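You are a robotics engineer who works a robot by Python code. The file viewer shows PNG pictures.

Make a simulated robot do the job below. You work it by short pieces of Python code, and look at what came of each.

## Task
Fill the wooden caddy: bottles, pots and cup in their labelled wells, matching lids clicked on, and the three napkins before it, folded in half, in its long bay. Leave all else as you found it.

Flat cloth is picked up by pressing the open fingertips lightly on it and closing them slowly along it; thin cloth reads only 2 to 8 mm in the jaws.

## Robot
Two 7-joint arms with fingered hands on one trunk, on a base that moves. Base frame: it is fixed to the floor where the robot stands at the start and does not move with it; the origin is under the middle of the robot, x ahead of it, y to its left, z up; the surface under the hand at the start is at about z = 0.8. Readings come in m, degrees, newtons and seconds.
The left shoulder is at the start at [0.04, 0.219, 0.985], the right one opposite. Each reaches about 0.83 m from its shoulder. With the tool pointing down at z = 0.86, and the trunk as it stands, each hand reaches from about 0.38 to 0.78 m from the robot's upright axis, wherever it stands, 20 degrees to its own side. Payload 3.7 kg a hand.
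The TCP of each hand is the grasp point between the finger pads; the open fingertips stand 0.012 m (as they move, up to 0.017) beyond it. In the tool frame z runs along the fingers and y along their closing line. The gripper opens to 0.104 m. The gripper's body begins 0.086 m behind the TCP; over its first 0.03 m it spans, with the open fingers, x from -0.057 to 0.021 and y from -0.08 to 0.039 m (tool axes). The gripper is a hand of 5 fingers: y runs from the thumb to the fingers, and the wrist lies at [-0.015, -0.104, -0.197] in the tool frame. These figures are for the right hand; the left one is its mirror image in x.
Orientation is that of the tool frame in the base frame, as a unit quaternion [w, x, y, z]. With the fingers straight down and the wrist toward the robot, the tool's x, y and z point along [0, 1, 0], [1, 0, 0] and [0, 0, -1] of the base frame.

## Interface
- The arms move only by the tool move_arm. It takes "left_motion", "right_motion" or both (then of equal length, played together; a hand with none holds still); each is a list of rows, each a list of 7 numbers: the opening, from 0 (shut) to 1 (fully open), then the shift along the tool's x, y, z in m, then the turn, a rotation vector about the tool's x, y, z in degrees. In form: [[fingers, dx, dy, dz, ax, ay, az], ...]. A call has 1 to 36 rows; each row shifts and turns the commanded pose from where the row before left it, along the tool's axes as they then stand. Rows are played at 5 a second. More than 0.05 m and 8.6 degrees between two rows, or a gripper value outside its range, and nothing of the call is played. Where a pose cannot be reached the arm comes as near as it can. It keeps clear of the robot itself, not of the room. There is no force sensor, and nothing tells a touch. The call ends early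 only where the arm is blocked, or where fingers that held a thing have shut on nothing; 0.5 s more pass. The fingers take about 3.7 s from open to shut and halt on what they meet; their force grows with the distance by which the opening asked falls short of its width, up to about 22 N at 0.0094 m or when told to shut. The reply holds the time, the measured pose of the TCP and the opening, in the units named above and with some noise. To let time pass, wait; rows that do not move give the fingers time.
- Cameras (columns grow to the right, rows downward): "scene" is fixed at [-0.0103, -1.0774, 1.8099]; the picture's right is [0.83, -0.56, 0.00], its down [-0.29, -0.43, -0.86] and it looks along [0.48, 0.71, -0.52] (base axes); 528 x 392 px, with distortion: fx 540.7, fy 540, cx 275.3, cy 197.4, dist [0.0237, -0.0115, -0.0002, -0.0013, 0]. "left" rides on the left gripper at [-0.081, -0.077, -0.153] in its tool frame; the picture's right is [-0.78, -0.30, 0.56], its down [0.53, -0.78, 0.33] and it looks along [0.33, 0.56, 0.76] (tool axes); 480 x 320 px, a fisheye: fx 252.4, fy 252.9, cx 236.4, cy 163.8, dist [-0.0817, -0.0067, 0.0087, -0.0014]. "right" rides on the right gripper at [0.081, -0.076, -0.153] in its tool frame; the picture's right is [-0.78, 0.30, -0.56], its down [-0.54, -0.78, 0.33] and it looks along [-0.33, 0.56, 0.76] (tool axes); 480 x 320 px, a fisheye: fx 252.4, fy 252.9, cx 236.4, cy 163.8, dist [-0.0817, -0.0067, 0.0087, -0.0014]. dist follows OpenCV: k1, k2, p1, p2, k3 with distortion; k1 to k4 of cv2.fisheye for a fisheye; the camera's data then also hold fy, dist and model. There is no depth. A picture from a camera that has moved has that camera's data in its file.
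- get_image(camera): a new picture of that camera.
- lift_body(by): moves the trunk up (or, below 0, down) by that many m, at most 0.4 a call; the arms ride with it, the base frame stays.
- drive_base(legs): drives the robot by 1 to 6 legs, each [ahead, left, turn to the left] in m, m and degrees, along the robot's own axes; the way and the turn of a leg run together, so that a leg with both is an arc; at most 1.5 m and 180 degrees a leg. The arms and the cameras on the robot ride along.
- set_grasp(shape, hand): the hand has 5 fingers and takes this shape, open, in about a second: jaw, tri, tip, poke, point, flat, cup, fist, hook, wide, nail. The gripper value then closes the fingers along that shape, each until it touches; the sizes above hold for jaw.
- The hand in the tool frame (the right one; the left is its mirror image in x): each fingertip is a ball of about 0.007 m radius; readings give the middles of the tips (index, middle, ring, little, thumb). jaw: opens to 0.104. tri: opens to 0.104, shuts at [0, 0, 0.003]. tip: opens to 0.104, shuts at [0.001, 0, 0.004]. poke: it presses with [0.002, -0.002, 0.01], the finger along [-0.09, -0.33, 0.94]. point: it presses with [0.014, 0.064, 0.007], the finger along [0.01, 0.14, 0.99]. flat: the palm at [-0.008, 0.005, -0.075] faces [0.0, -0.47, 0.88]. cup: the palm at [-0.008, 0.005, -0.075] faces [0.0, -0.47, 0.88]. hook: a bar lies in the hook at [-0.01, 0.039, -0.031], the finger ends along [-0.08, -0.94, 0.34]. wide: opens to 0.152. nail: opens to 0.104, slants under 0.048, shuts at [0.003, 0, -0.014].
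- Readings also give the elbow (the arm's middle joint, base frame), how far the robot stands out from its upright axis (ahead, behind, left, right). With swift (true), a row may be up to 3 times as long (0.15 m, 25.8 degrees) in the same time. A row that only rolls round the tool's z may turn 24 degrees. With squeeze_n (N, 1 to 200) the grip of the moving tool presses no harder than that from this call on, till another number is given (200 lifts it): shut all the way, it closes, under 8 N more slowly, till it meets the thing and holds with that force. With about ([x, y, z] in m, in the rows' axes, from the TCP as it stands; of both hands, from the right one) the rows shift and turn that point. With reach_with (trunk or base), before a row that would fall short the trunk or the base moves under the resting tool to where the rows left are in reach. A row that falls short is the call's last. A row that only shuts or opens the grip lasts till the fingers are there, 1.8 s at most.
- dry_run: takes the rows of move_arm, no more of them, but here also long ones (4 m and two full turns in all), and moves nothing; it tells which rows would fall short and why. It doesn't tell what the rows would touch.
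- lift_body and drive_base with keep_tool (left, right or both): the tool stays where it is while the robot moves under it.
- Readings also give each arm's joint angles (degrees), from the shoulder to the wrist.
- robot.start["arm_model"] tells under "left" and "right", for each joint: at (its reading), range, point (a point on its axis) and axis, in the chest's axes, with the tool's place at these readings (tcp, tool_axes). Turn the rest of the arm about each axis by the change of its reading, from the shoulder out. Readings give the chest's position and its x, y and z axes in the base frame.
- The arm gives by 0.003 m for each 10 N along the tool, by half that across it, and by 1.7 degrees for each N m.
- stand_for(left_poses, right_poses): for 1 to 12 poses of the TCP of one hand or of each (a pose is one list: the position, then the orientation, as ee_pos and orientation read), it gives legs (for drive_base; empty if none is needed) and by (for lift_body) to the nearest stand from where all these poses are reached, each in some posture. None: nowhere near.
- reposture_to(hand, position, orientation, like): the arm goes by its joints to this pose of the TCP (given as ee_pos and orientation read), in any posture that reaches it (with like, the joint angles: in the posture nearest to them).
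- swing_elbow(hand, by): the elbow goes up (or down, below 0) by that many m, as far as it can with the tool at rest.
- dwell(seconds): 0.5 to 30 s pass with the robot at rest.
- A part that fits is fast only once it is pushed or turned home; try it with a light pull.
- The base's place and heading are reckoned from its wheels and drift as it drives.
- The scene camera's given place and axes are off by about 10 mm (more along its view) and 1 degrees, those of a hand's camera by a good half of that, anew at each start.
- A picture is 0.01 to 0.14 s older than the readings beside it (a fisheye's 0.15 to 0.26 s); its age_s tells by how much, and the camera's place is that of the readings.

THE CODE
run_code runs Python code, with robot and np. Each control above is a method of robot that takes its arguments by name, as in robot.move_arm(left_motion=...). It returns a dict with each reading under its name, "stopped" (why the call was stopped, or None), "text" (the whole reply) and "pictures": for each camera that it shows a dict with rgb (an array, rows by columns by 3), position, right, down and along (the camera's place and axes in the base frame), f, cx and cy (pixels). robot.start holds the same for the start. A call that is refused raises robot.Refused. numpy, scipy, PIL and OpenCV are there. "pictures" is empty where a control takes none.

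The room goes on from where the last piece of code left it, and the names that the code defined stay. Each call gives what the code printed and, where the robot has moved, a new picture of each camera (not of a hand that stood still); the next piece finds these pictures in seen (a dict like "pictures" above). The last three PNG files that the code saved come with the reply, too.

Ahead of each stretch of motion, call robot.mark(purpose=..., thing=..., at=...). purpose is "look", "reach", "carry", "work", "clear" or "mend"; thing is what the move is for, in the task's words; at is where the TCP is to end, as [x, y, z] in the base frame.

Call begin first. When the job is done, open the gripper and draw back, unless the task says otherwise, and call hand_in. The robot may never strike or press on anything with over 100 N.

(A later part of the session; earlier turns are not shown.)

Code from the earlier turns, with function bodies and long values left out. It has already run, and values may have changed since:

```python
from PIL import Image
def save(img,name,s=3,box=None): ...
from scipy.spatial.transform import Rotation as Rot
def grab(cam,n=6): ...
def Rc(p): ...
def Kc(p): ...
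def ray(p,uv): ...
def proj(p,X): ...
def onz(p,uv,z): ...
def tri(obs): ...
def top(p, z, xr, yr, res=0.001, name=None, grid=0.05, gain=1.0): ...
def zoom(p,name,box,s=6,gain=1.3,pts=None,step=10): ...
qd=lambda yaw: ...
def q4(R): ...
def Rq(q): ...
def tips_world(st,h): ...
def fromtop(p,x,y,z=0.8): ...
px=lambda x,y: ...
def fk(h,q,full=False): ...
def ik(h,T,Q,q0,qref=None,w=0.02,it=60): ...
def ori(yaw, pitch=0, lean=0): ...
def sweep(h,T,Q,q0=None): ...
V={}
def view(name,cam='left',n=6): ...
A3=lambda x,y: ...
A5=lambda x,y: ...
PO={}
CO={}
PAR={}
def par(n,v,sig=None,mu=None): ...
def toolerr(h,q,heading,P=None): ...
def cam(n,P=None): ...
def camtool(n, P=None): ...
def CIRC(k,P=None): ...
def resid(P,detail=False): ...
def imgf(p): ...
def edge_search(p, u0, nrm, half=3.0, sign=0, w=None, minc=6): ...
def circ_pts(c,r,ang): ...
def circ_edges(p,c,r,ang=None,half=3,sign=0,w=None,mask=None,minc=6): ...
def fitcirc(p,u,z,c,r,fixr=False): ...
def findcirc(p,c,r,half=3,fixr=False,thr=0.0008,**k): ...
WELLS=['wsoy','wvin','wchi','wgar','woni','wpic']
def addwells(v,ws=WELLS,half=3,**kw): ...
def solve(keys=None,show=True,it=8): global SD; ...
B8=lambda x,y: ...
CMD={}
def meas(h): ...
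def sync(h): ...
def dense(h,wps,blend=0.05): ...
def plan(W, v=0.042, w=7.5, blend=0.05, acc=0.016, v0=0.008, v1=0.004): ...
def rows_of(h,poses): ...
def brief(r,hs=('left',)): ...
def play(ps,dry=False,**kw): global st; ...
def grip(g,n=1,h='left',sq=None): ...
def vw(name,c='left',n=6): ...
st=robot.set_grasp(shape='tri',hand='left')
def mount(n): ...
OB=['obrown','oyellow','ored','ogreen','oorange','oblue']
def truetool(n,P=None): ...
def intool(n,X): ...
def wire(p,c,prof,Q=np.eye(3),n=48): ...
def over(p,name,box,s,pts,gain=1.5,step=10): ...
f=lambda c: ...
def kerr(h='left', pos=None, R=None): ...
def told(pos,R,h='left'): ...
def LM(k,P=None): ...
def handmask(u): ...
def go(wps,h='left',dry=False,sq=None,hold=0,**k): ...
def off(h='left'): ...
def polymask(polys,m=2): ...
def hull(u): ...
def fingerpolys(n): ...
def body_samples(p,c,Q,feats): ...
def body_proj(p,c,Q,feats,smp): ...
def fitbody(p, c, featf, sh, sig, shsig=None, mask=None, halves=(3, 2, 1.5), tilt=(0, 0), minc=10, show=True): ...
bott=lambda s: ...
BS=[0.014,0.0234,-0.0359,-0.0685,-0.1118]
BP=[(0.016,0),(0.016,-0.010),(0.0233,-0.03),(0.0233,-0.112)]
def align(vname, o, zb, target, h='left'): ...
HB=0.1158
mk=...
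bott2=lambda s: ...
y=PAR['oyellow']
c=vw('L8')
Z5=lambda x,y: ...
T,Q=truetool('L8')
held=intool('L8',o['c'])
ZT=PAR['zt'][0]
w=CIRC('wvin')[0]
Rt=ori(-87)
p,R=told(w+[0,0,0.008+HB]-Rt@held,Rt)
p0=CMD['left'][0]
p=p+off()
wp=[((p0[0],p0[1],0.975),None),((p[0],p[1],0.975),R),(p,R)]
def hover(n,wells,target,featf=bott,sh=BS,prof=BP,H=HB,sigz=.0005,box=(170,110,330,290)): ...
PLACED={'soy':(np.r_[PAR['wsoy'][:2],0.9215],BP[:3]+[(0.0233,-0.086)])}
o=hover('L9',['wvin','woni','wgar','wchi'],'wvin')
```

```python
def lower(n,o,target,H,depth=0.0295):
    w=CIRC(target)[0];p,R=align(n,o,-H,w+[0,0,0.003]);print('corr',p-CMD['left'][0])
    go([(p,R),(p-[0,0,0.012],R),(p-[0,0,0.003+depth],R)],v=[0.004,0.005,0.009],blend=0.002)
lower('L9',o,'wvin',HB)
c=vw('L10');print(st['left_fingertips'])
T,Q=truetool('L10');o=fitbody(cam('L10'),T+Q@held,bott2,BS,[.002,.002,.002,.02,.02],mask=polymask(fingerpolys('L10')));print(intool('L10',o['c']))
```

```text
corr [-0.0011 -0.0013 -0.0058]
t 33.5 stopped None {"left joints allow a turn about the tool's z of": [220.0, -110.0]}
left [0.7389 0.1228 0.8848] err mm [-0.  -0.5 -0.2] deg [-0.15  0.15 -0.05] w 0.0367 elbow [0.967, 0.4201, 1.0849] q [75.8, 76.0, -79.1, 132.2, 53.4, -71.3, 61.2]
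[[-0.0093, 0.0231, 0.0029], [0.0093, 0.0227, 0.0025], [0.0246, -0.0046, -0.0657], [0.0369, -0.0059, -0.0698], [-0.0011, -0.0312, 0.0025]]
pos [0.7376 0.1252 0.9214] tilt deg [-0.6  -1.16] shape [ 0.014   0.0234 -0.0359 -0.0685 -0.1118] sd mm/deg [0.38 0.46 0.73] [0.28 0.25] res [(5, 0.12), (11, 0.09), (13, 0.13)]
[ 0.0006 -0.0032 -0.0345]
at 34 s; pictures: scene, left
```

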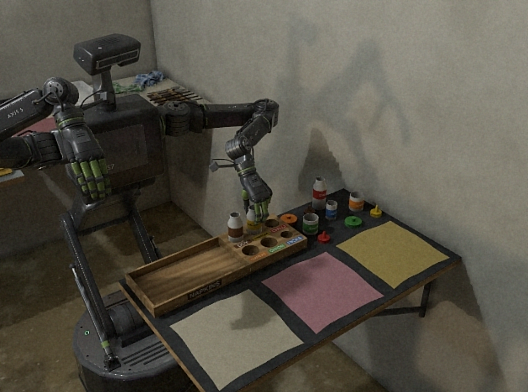

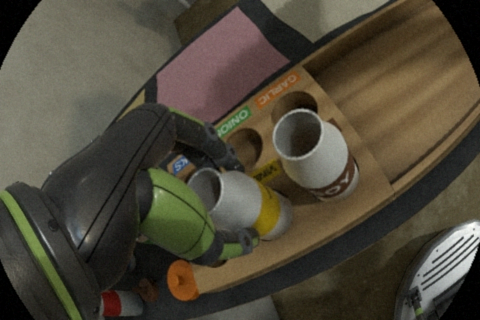

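```python
PLACED['vin']=(np.r_[PAR['wvin'][:2],0.9215],BP[:3]+[(0.0233,-0.086)])
robot.mark(purpose="clear",thing="vinegar bottle",at=[0.738,0.125,0.96])
grip(0.62)
robot.mark(purpose="reach",thing="chilli bottle",at=[1.034,0.171,0.879])
sync('left');p0=CMD['left'][0]
y=PAR['ored'];p,R=told((y[0],y[1]+0.001,0.8795),ori(-87))
wp=[((p0[0],p0[1],0.975),None,0.68),((p[0],p[1],0.975),R,None),(p,R,None)]
go(wp,blend=[0.04,0.04],v=[0.03,0.042,0.025],hold=1)
c=vw('L11')
addwells('L11',['ogreen','oblue','wpic','wchi'],half=3,mask=polymask(fingerpolys('L11')));solve(['vL11'])
o=fitbody(cam('L11'),y[:3],bott,BS,[.003,.003,.0003,.003,.003],mask=polymask(fingerpolys('L11')),halves=(4,2,1.5));held=intool('L11',o['c']);print(held)
zoom(V['L11'],'a.png',(150,20,480,280),4.5,1.5);
```

```text
t 34.8 stopped None {"left joints allow a turn about the tool's z of": [220.0, -110.0]}
left [0.7386 0.1228 0.8845] err mm [-0.3 -0.5 -0.5] deg [-0.03  0.15 -0.05] w 0.066 elbow [0.9671, 0.4191, 1.085] q [75.8, 75.9, -79.1, 132.2, 53.4, -71.3, 61.3]
t 39.1 stopped None {"left joints allow a turn about the tool's z of": [140.0, -190.0]}
left [1.0369 0.1754 0.8773] err mm [0.1 0.8 0.9] deg [-0.    0.07 -0.14] w 0.0715 elbow [0.971, 0.5611, 1.115] q [79.0, 102.3, -86.7, 94.6, 97.7, -46.3, -10.5]
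L11 ogreen [0.919  0.0656 0.8535] 0.0227 30 0.2
L11 oblue [1.0274 0.0924 0.8578] 0.0156 18 0.12
L11 wpic [0.8133 0.0505 0.8353] 0.0195 30 0.12
L11 wchi [0.8076 0.1301 0.8353] 0.0247 30 0.13
cost 92.11855014395263 2085
vL11 [ 0.0002 -0.     -0.0001 -0.0004  0.0002  0.0008] +- [0.0002 0.0003 0.0003 0.0014 0.0012 0.0011]
pos [1.0356 0.1711 0.9133] tilt deg [-0.04  0.16] shape [ 0.014   0.0234 -0.0359 -0.0685 -0.1118] sd mm/deg [0.13 0.14 0.21] [0.08 0.08] res [(11, 0.07), (17, 0.13), (15, 0.12), (17, 0.12), (14, 0.18)]
[-0.0005  0.0019 -0.033 ]
at 39 s; pictures: scene, left, a.png
```

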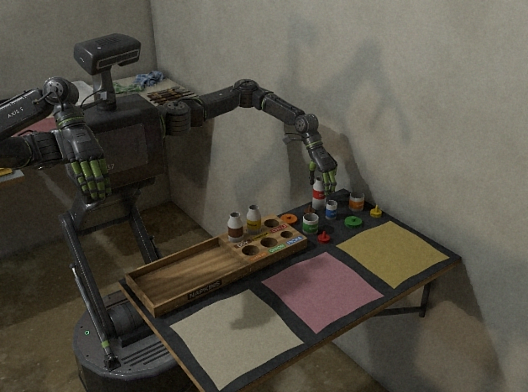

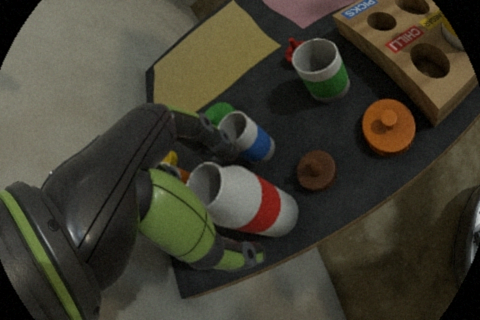

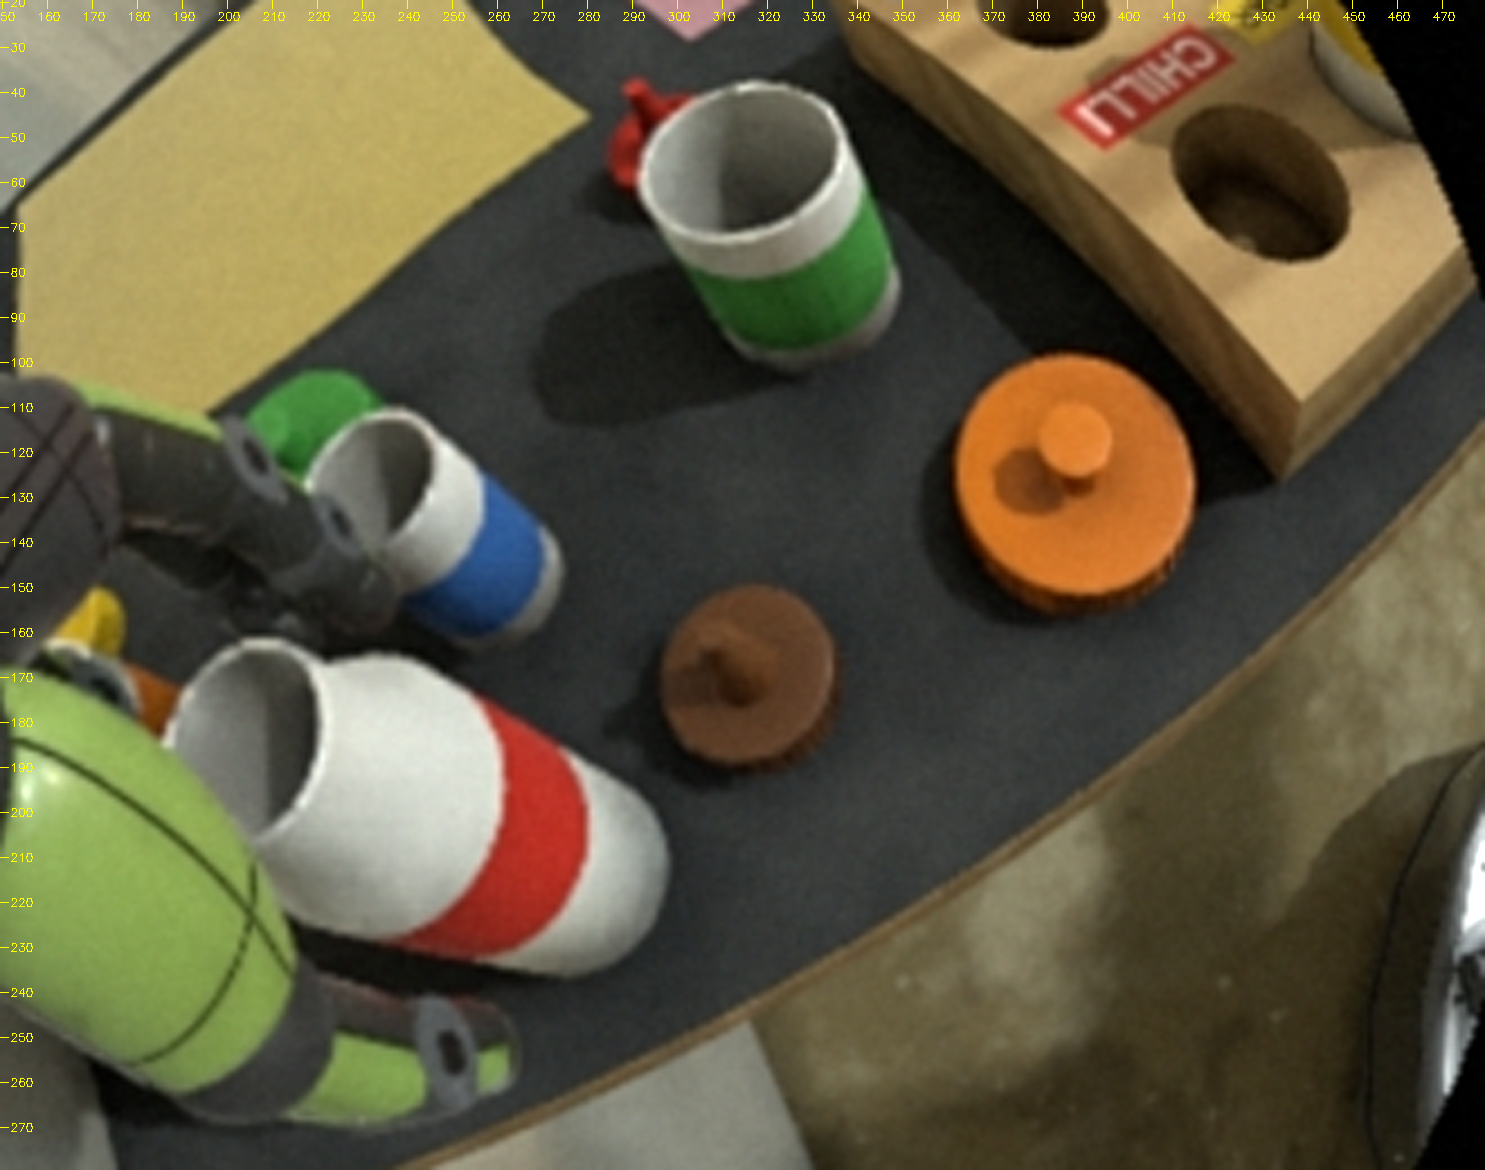

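```python
grip(0,sq=10);print(st['left_fingertips'])
held[:2]=[0.0005,-0.0015]
w=CIRC('wchi')[0];Rt=ori(-87);p,R=told(w+[0,0,0.008+HB]-Rt@held,Rt);p0=CMD['left'][0]
robot.mark(purpose="carry",thing="chilli bottle",at=[float(w[0]),float(w[1]),0.886])
wp=[((p0[0],p0[1],0.96),None),((p[0],p[1],0.96),R),(p,R)]
go(wp,blend=[0.025,0.03],hold=1)
o=hover('L12',['wchi','woni','wgar','wpic'],'wchi')
```

```text
t 41.4 stopped None {"left joints allow a turn about the tool's z of": [140.0, -190.0]}
left [1.0369 0.1754 0.8773] err mm [0.1 0.8 0.9] deg [-0.    0.07 -0.14] w 0.038 elbow [0.971, 0.5611, 1.115] q [79.0, 102.3, -86.7, 94.6, 97.7, -46.3, -10.5]
[[-0.0089, 0.0256, 0.0034], [0.0081, 0.0264, 0.0042], [0.0252, -0.0071, -0.0609], [0.0354, -0.0074, -0.0659], [-0.0007, -0.0289, 0.0028]]
t 43.9 stopped None {"left joints allow a turn about the tool's z of": [210.0, -130.0]}
left [0.8076 0.1296 0.9247] err mm [-1.5  0.5  1. ] deg [ 0.03  0.22 -0.03] w 0.0372 elbow [0.9769, 0.479, 1.103] q [77.5, 87.2, -73.1, 127.4, 66.9, -66.5, 44.7]
L12 wchi [0.8073 0.1302 0.8353] 0.0247 13 0.08
L12 woni [0.7434 0.0462 0.8353] 0.0266 21 0.1
L12 wgar [0.6737 0.0412 0.8353] 0.0267 24 0.11
L12 wpic [0.8129 0.0511 0.8353] 0.0195 21 0.07
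cost 95.14886597620229 2170
L12 wchi [0.808  0.1295 0.8353] 0.0248 13 0.08
L12 woni [0.744  0.0453 0.8353] 0.0266 22 0.1
L12 wgar [0.6742 0.0403 0.8353] 0.0267 25 0.11
L12 wpic [0.8137 0.0503 0.8353] 0.0196 21 0.08
cost 95.19722873101415 2172
view err [ 0.0005 -0.0006  0.0004 -0.0003 -0.0005 -0.0002] expected [0.8071 0.1298 0.9605]
pos [0.8067 0.1298 0.9601] tilt deg [-1.2  -0.07] shape [ 0.014   0.0234 -0.0359 -0.0685 -0.1118] sd mm/deg [0.21 0.27 0.41] [0.12 0.1 ] res [(5, 0.13), (11, 0.11), (15, 0.2), (17, 0.14), (8, 0.27)]
bottom [0.8069 0.1274 0.8443] well (array([0.8079, 0.1299, 0.8353]), np.float64(0.024442186574208297))
at 44 s; pictures: scene, left, a.png
```

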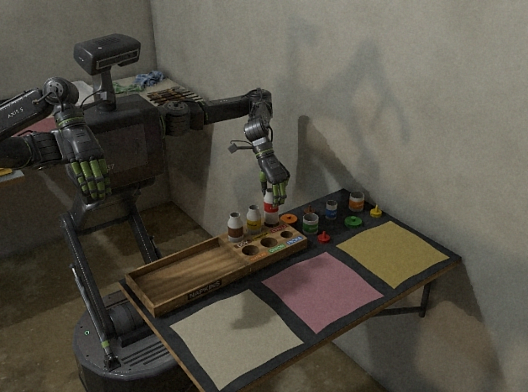

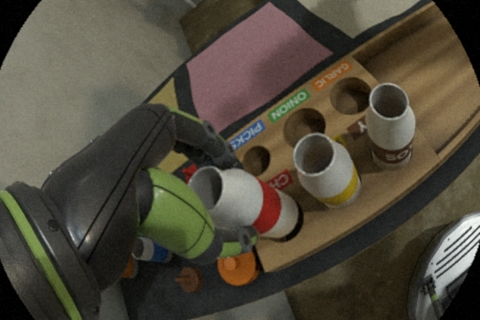

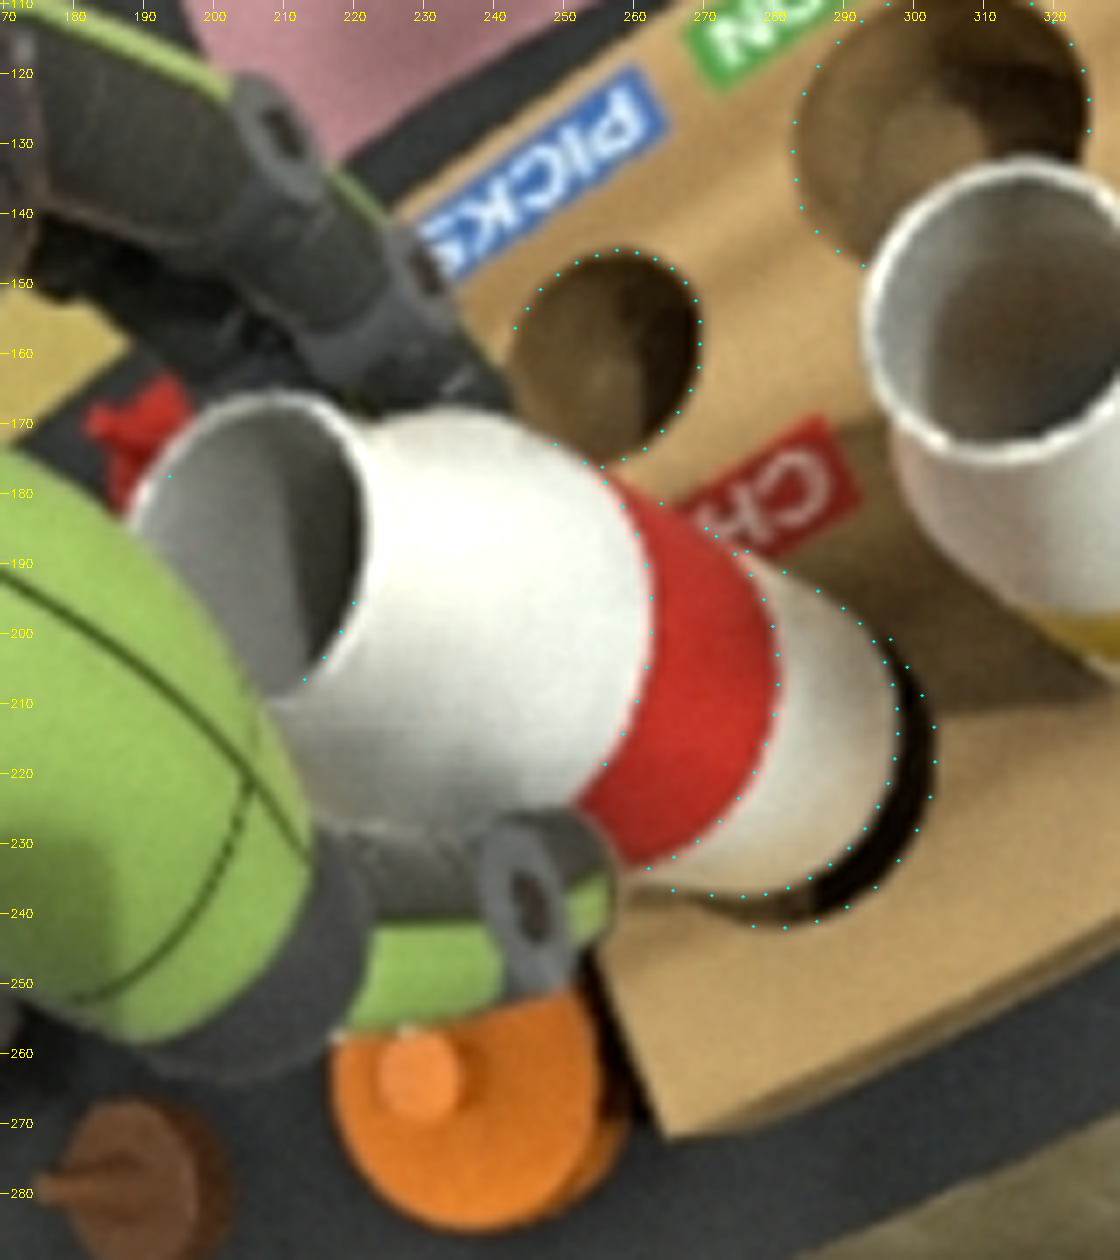

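```python
lower('L12',o,'wchi',HB)
c=vw('L13');print(st['left_fingertips'])
T,Q=truetool('L13');o=fitbody(cam('L13'),T+Q@held,bott2,BS,[.002,.002,.002,.02,.02],mask=polymask(fingerpolys('L13')));print(intool('L13',o['c']))
# the wall, from the pictures taken so far
c=cam('L3');print('wall L3',onz(c,[A3(553,238),A3(573,330),A3(672,660),A3(724,812),A3(758,908)],ZT))
c=cam('L11');print('wall L11',onz(c,[(146,72),(172,258),(181.5,298)],ZT))
Image.fromarray(np.hstack([zoom(V['L3'],None,(170,60,270,310),4,2.2),zoom(V['L11'],None,(120,60,220,310),4,2.2),zoom(V['L5'],None,(140,60,240,310),4,2.2)])).save('a.png')
```

```text
corr [ 0.0012  0.0008 -0.006 ]
t 45.9 stopped None {"left joints allow a turn about the tool's z of": [210.0, -120.0]}
left [0.8094 0.1297 0.8857] err mm [-0.8 -0.2  0.5] deg [-0.03  0.08 -0.14] w 0.037 elbow [0.9769, 0.4772, 1.0982] q [72.8, 86.8, -76.1, 126.5, 62.0, -61.8, 46.5]
[[-0.0076, 0.0261, 0.0038], [0.0096, 0.0248, 0.0038], [0.0258, -0.0044, -0.0659], [0.0374, -0.0048, -0.0706], [-0.0007, -0.0289, 0.0028]]
pos [0.8079 0.1292 0.9204] tilt deg [-0.06 -0.45] shape [ 0.014   0.0234 -0.0359 -0.0685 -0.1118] sd mm/deg [0.55 0.67 1.19] [0.35 0.27] res [(4, 0.19), (11, 0.13), (14, 0.09)]
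[-0.     -0.0011 -0.0323]
wall L3 [[ 1.2324 -0.3004  0.7974]
 [ 1.2276 -0.1764  0.7974]
 [ 1.2073  0.0888  0.7974]
 [ 1.2002  0.1749  0.7974]
 [ 1.1964  0.2273  0.7974]]
wall L11 [[ 1.2287 -0.2907  0.7974]
 [ 1.1968  0.168   0.7974]
 [ 1.1953  0.2262  0.7974]]
at 46 s; pictures: scene, left, a.png
```

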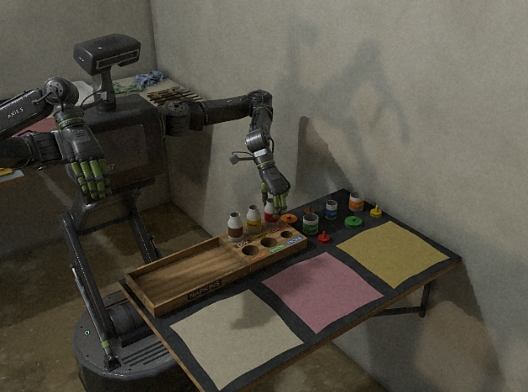

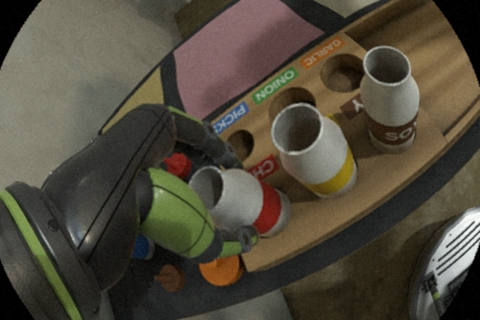

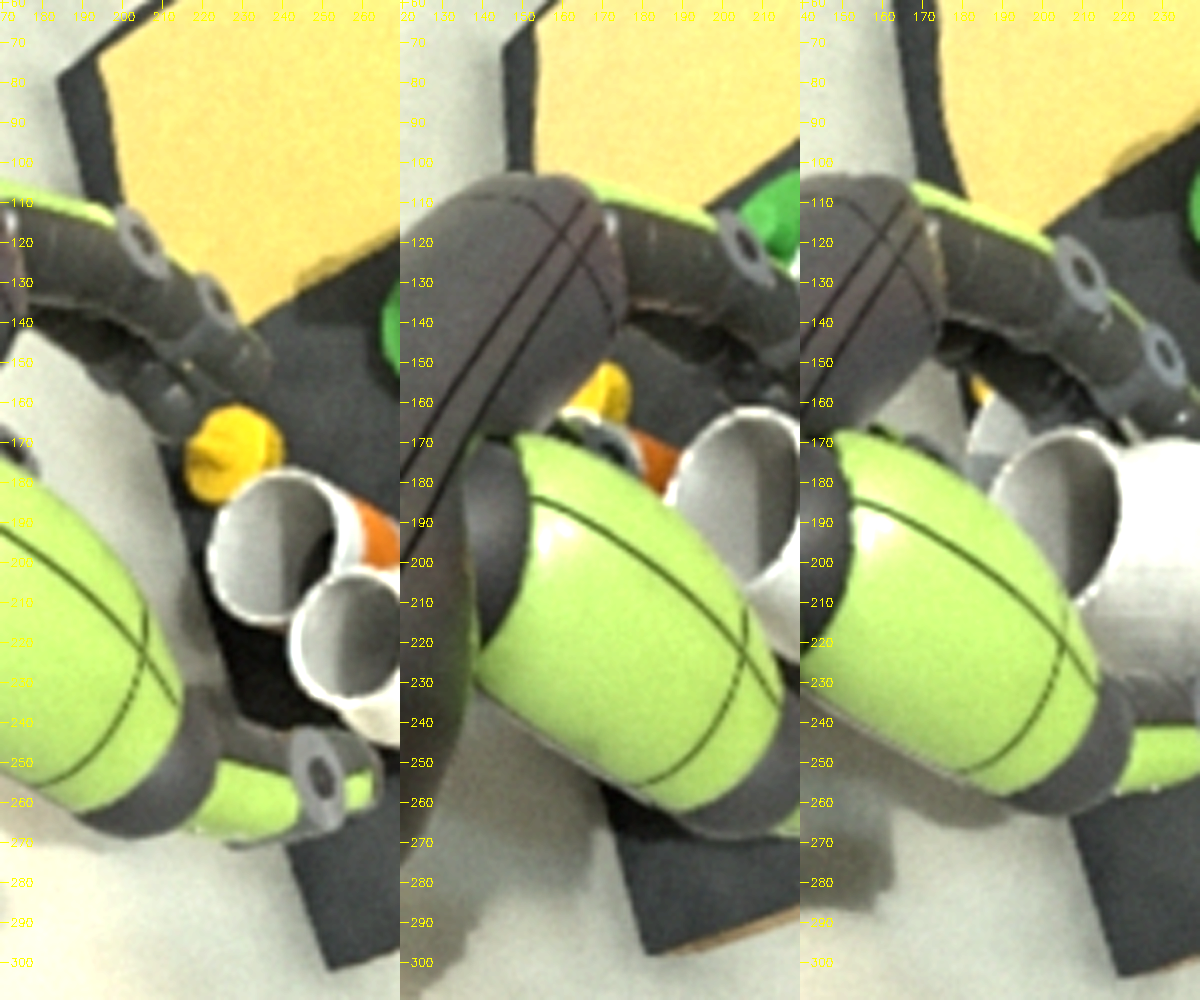

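```python
PLACED['chi']=(np.r_[PAR['wchi'][:2],0.9215],BP[:3]+[(0.0233,-0.086)])
pot=lambda s:[('ring',s[0],0,'all',1),('ring',s[1],s[2],'near',-1,[0,0,1.]),('ring',s[1],s[3],'near',1,[0,0,1.]),('ring',s[1]-0.0002,s[4],'near',-1),('side',s[1],-0.003,-0.05)]
PS=[0.0226,0.0254,-0.013,-0.047,-0.053];CS=[0.0158,0.0183,-0.02,-0.05,-0.057]
for n,k,s_ in [('L11','ogreen',PS),('L5','ogreen',PS),('L3','ogreen',PS),('L11','oblue',CS),('L3','oblue',CS)]:
    o=fitbody(cam(n),PAR[k][:3],pot,s_,[.001,.001,.0001,.002,.002],[.001,.001,.005,.005,.003],mask=polymask(fingerpolys(n)))
robot.mark(purpose="clear",thing="chilli bottle",at=[0.808,0.13,0.96])
grip(0.62)
robot.mark(purpose="reach",thing="garlic pot",at=[1.141,0.094,0.847])
sync('left');p0=CMD['left'][0]
y=PAR['oorange'];Rt=ori(-84,0,10);p,R=told(y[:3]-[0,0,0.010]-Rt@[0,-0.002,0.0035],Rt);print(p)
wp=[((p0[0],p0[1],0.975),None,0.7),((p[0]-0.005,p[1],0.955),R,None),(p,R,None)]
go(wp,dry=True)
go(wp,blend=[0.04,0.05],v=[0.03,0.042,0.025],hold=1)
c=vw('L14')
addwells('L14',['ogreen','oblue'],half=3,mask=polymask(fingerpolys('L14')));solve(['vL14'])
zoom(V['L14'],'a.png',(150,60,400,300),5,1.6);
```

```text
pos [0.9194 0.0654 0.8535] tilt deg [ 0.04 -0.05] shape [ 0.0227  0.0255 -0.0126 -0.0415 -0.0519] sd mm/deg [0.07 0.15 0.1 ] [0.11 0.1 ] res [(32, 0.11), (17, 0.12), (15, 0.15), (13, 0.07), (14, 0.18)]
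pos [0.9194 0.0653 0.8535] tilt deg [ 0.03 -0.04] shape [ 0.0228  0.0257 -0.0125 -0.0417 -0.0516] sd mm/deg [0.1  0.14 0.1 ] [0.11 0.1 ] res [(32, 0.1), (17, 0.07), (15, 0.11), (16, 0.07), (13, 0.16)]
pos [0.9194 0.0655 0.8535] tilt deg [-0.02 -0.06] shape [ 0.0226  0.0257 -0.0124 -0.0411 -0.0512] sd mm/deg [0.09 0.13 0.1 ] [0.11 0.1 ] res [(32, 0.09), (17, 0.07), (15, 0.14), (16, 0.18), (14, 0.2)]
pos [1.0282 0.0924 0.8578] tilt deg [ 0.03 -0.  ] shape [ 0.016   0.0186 -0.0178 -0.0473 -0.0574] sd mm/deg [0.13 0.16 0.1 ] [0.11 0.1 ] res [(19, 0.18), (13, 0.17), (5, 0.29), (13, 0.06), (9, 0.27)]
pos [1.0282 0.0926 0.8578] tilt deg [ 0.02 -0.06] shape [ 0.0158  0.0186 -0.0178 -0.0455 -0.0578] sd mm/deg [0.07 0.11 0.1 ] [0.11 0.1 ] res [(32, 0.11), (16, 0.11), (9, 0.31), (16, 0.12), (13, 0.24)]
t 47.4 stopped None {"left joints allow a turn about the tool's z of": [210.0, -120.0]}
left [0.8093 0.1297 0.8856] err mm [-0.9 -0.2  0.4] deg [-0.03  0.08 -0.14] w 0.067 elbow [0.9769, 0.4772, 1.0982] q [72.8, 86.8, -76.1, 126.5, 61.9, -61.8, 46.5]
[1.1431 0.094  0.8438]
14 rows: every row is in reach
left fingertips at the last pose, as now bent (base frame): [[1.14, 0.056, 0.838], [1.158, 0.058, 0.842], [1.157, 0.103, 0.904], [1.167, 0.106, 0.912], [1.14, 0.137, 0.842]]
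t 51.3 stopped None {"left joints allow a turn about the tool's z of": [30.0, -130.0]}
left [1.1439 0.0958 0.8443] err mm [0.8 1.8 0.5] deg [ 0.33 -0.32 -0.02] w 0.0747 elbow [0.9738, 0.451, 1.088] q [71.1, 81.8, -79.8, 60.8, 95.4, -43.9, -23.8]
L14 ogreen [0.9205 0.0666 0.8535] 0.0229 8 0.06
L14 oblue [1.0289 0.0938 0.8578] 0.0164 30 0.07
cost 111.7132343643048 2222
vL14 [-0.0009 -0.0016 -0.0006  0.0003  0.0004  0.0005] +- [0.0001 0.0003 0.0004 0.0015 0.0014 0.0014]
at 51 s; pictures: scene, left, a.png
```

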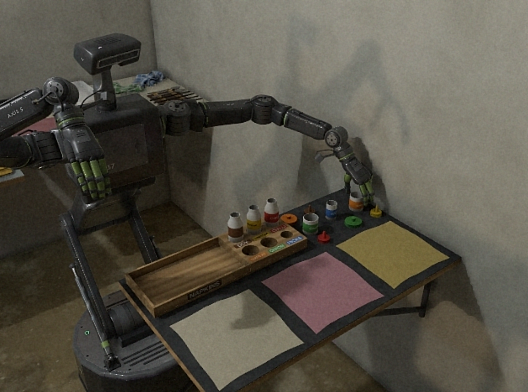

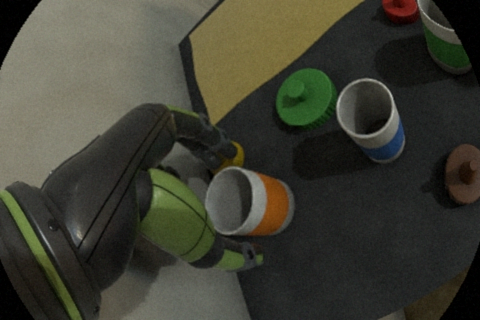

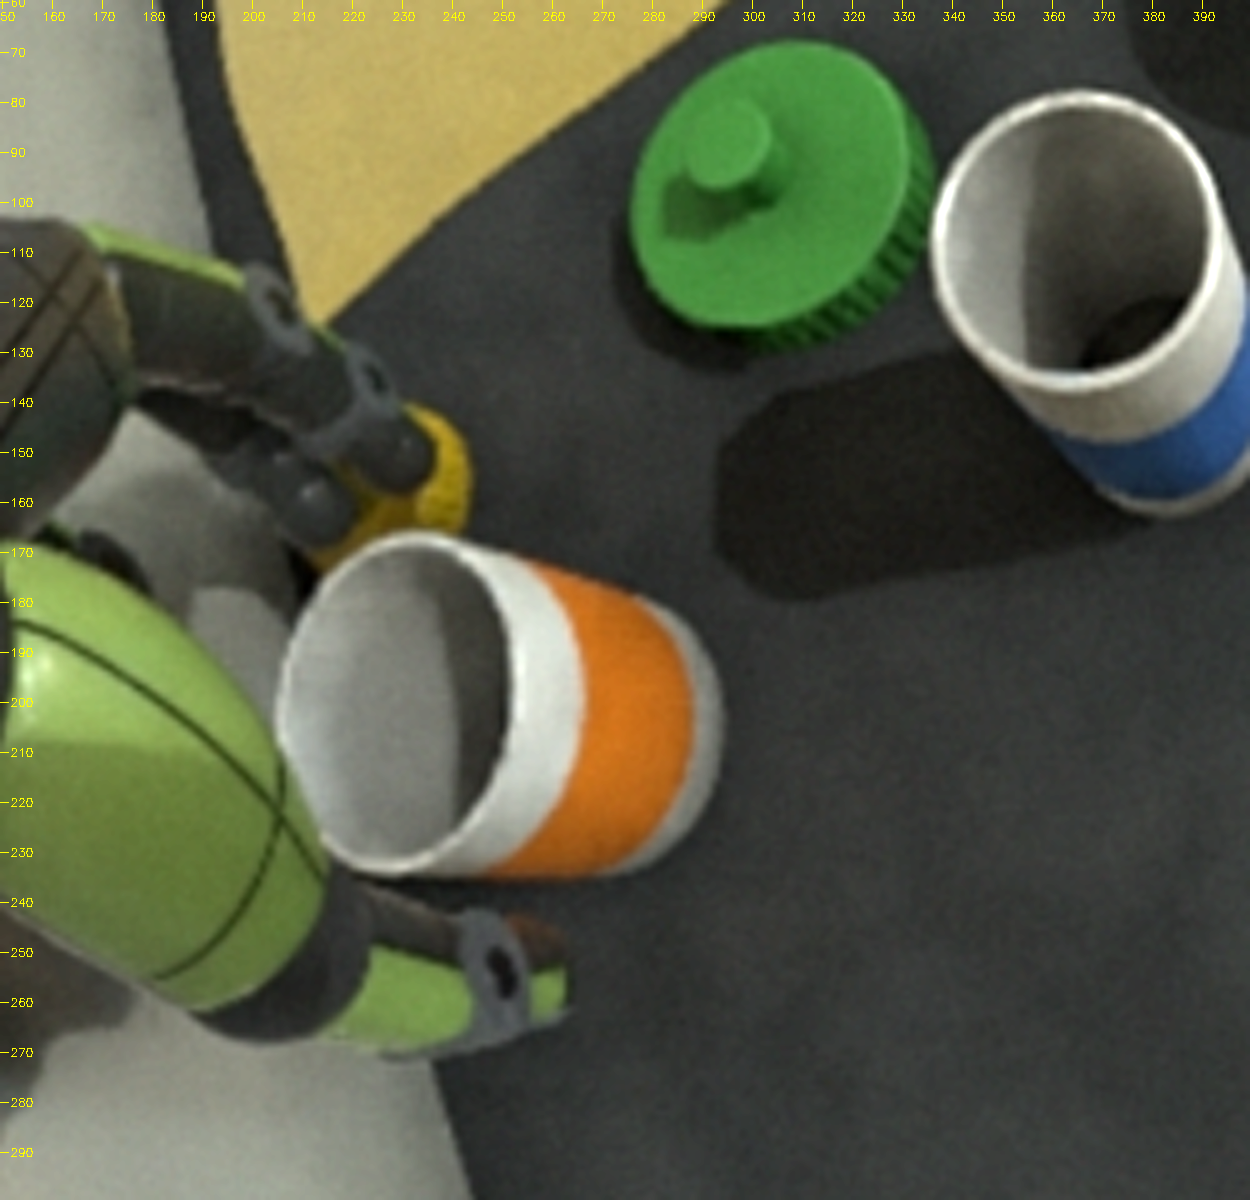

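```python
PS=[0.0227,0.0256,-0.0125,-0.0415,-0.0517];CS=[0.0159,0.0186,-0.0178,-0.0465,-0.0575]
addwells('L14',['oorange'],half=3,mask=polymask(fingerpolys('L14')))
solve(show=['left','dqleft','zt','zc','vL14']+OB+WELLS,it=5)
ZT=PAR['zt'][0];ZC=PAR['zc'][0]
o=fitbody(cam('L14'),PAR['oorange'][:3],pot,PS,[.003,.003,.0003,.002,.002],mask=polymask(fingerpolys('L14')));held=intool('L14',o['c']);print(held,intool('L14',o['c']-[0,0,0.010]))
```

```text
L14 oorange [1.141  0.0934 0.8534] 0.0228 24 0.12
cost 108.14050304711674 2246
left [ 0.0015  0.0055 -0.0004 -0.0148  0.0037 -0.0061] +- [0.0015 0.0015 0.0024 0.0023 0.0022 0.0037]
dqleft [ 0.0036  0.0005  0.0043 -0.0012  0.0079  0.0013  0.0011] +- [0.0024 0.0025 0.0024 0.0021 0.0013 0.0017 0.0033]
zt [0.7987] +- [0.0024]
zc [0.8365] +- [0.0023]
vL14 [-0.0004 -0.0009  0.      0.0002 -0.      0.0002] +- [0.0005 0.0004 0.0005 0.0015 0.0014 0.0014]
obrown [1.0983 0.1571 0.9151 0.0141] +- [0.0018 0.0024 0.0024 0.0001]
oyellow [0.9937 0.023  0.9151 0.0138] +- [0.0017 0.0025 0.0023 0.0001]
ored [1.0356 0.1728 0.9151 0.0144] +- [0.0016 0.0023 0.0024 0.0001]
ogreen [0.9195 0.0667 0.8549 0.023 ] +- [0.0016 0.0021 0.0023 0.0001]
oorange [1.1426 0.0947 0.8541 0.023 ] +- [0.0019 0.0026 0.0025 0.0002]
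oblue [1.0283 0.0943 0.8597 0.0161] +- [0.0017 0.0023 0.0023 0.0001]
wsoy [0.6687 0.1208 0.0244] +- [0.0015 0.0018 0.0001]
wvin [0.7384 0.1259 0.0245] +- [0.0015 0.0019 0.0001]
wchi [0.808  0.1309 0.0245] +- [0.0016 0.002  0.0001]
wgar [0.6745 0.0411 0.0265] +- [0.0016 0.0019 0.0001]
woni [0.7442 0.0461 0.0265] +- [0.0016 0.0019 0.0001]
wpic [0.8139 0.0512 0.0195] +- [0.0016 0.002  0.0001]
pos [1.1425 0.0948 0.8541] tilt deg [-0.08 -0.06] shape [ 0.0227  0.0256 -0.0125 -0.0415 -0.0517] sd mm/deg [0.13 0.1  0.21] [0.09 0.09] res [(25, 0.61), (17, 0.14), (15, 0.14), (17, 0.1), (12, 0.46)]
[ 0.0009 -0.0023 -0.0063] [-0.0009 -0.0022  0.0035]
at 51 s; pictures: none, as the robot has not moved
```

```python
HPOT=0.0555
PLACED={k:(np.r_[PAR[w][:2],0.9225],BP[:3]+[(0.0233,-0.086)]) for k,w in [('soy','wsoy'),('vin','wvin'),('chi','wchi')]}
PP=[(0.0256,0),(0.0256,-0.052)];CP=[(0.0186,0),(0.0186,-0.0575)]
grip(0,sq=10);print(st['left_fingertips'])
w=CIRC('wgar')[0];Rt=Rot.from_euler('z',36,degrees=True).as_matrix()@truetool('L14')[1];p,R=told(w+[0,0,0.008+HPOT]-Rt@held,Rt);p0=CMD['left'][0]
robot.mark(purpose="carry",thing="garlic pot",at=[float(w[0]),float(w[1]),0.856])
p=p+off()
wp=[((p0[0]-0.005,p0[1],0.95),None),((p[0]+0.01,p[1]-0.005,0.95),R),(p,R)]
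go(wp,dry=True)
go(wp,blend=[0.035,0.04],hold=1)
o=hover('L15',['wgar','woni','wpic'],'wgar',pot,PS,PP,HPOT)
```

```text
t 53.6 stopped None {"left joints allow a turn about the tool's z of": [30.0, -130.0]}
left [1.144  0.0957 0.8445] err mm [0.9 1.7 0.7] deg [ 0.33 -0.32 -0.02] w 0.0425 elbow [0.9738, 0.451, 1.088] q [71.1, 81.8, -79.8, 60.8, 95.4, -43.9, -23.8]
[[-0.0092, 0.0266, 0.003], [0.0089, 0.0243, 0.0025], [0.0257, -0.0066, -0.0606], [0.0361, -0.0072, -0.0658], [-0.0003, -0.0319, 0.0029]]
16 rows: every row is in reach
left fingertips at the last pose, as now bent (base frame): [[0.689, 0.013, 0.884], [0.701, 0.026, 0.889], [0.682, 0.053, 0.954], [0.689, 0.059, 0.962], [0.656, 0.063, 0.887]]
t 58.1 stopped None {"left joints allow a turn about the tool's z of": [230.0, -100.0]}
left [0.6768 0.0377 0.8899] err mm [ 0.7 -0.5 -1. ] deg [ 0.24 -0.14  0.16] w 0.042 elbow [0.8458, 0.2419, 1.1201] q [93.8, 36.7, -98.0, 105.1, 58.5, -103.7, 101.6]
L15 wgar [0.6745 0.0402 0.8365] 0.0269 14 0.08
L15 woni none
L15 wpic [0.811  0.048  0.8365] 0.0172 8 0.1
cost 110.41494389056778 2274
L15 wgar [0.6751 0.041  0.8365] 0.027 14 0.08
L15 woni none
L15 wpic [0.8121 0.0488 0.8365] 0.0172 8 0.11
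cost 110.41388544591364 2274
view err [ 0.0002  0.0007  0.0005  0.0001 -0.0005  0.0003] expected [0.6741 0.0396 0.8989]
pos [0.6734 0.0401 0.8987] tilt deg [-0.41  0.55] shape [ 0.0227  0.0256 -0.0125 -0.0415 -0.0517] sd mm/deg [0.31 0.1  0.41] [0.17 0.17] res [(12, 0.27), (13, 0.12), (16, 0.15), (17, 0.17), (6, 0.64)]
bottom [0.6729 0.0397 0.8432] well (array([0.6745, 0.0411, 0.8365]), np.float64(0.026533191188134186))
at 58 s; pictures: scene, left, a.png
```

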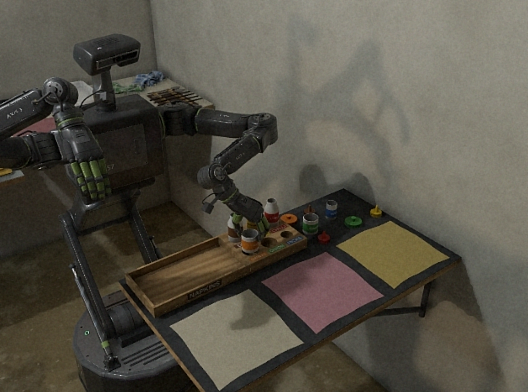

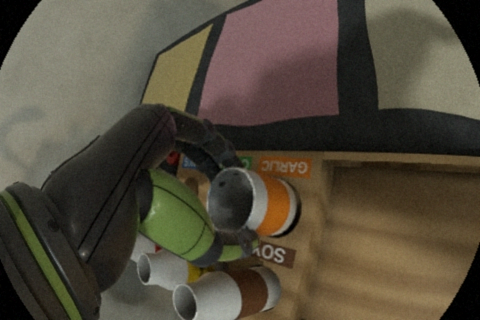

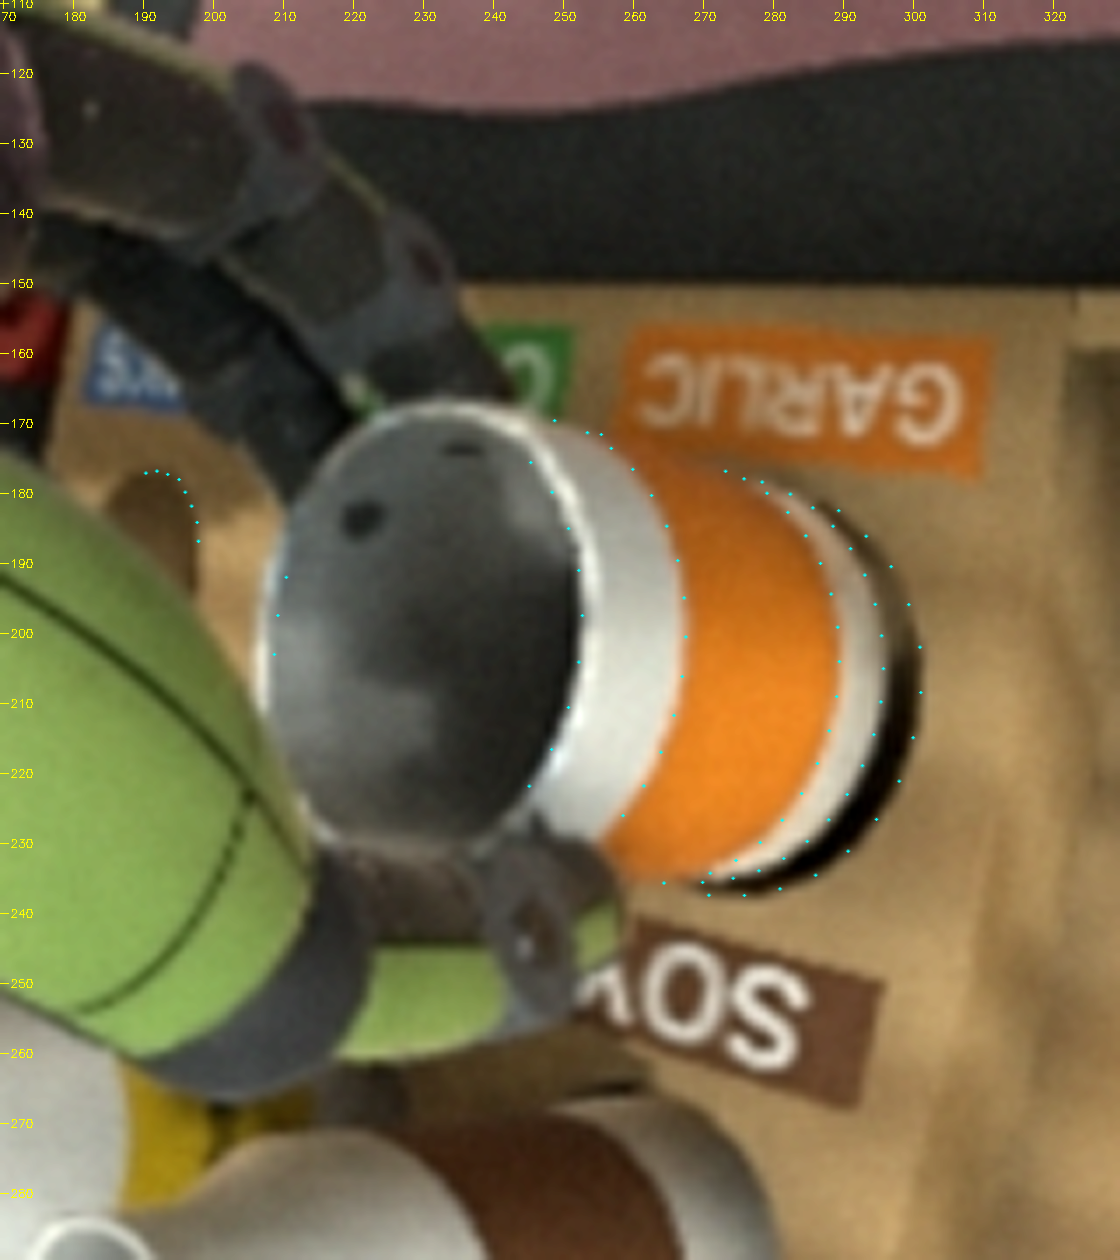

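```python
cs=vw('S15','scene',12)
o2=fitbody(cs,o['c'],pot,PS,[.002,.002,.002,.002,.002],tilt=o['tilt'],halves=(1.5,1.2))
over(cs,'b.png',(215,195,295,265),14,np.vstack([wire(cs,o['c'],PP,o['Q']),wire(cs,CIRC('wgar')[0],[(0.0265,0)])]));
print(o2['c']-o['c'])
if np.linalg.norm((o2['c']-o['c'])[:2])<0.0015:
    lower('L15',o,'wgar',HPOT)
    c=vw('L16');print(st['left_fingertips'])
    pot2=lambda s:pot(s)[:2]
    T,Q=truetool('L16');o=fitbody(cam('L16'),T+Q@held,pot2,PS,[.002,.002,.002,.02,.02],mask=polymask(fingerpolys('L16')));print(intool('L16',o['c']))
    zoom(V['L16'],'a.png',(150,110,350,320),5,1.6);
```

```text
pos [0.6723 0.041  0.8992] tilt deg [-0.44  0.56] shape [ 0.0227  0.0256 -0.0125 -0.0415 -0.0517] sd mm/deg [0.81 1.36 1.16] [0.11 0.11] res [(28, 0.31), (15, 0.08), (17, 0.13), (17, 0.16), (12, 0.33)]
[-0.0012  0.0009  0.0005]
corr [ 0.0011  0.001  -0.0037]
t 59.9 stopped None {"left joints allow a turn about the tool's z of": [230.0, -100.0]}
left [0.6785 0.039  0.8543] err mm [ 1.3 -0.2 -0.4] deg [ 0.08 -0.25  0.18] w 0.042 elbow [0.844, 0.2402, 1.101] q [90.0, 36.3, -99.8, 104.4, 54.9, -101.7, 103.3]
[[-0.0089, 0.0264, 0.004], [0.0089, 0.0243, 0.0025], [0.0257, -0.0043, -0.0658], [0.0374, -0.0057, -0.0703], [-0.0003, -0.0319, 0.0029]]
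pos [0.675  0.0401 0.8628] tilt deg [ 0.31 -0.98] shape [ 0.0227  0.0256 -0.0125 -0.0415 -0.0517] sd mm/deg [0.51 0.1  0.59] [0.58 0.39] res [(11, 0.1), (13, 0.05)]
[ 0.0006 -0.0028 -0.0064]
at 60 s; pictures: scene, left, b.png, a.png
```

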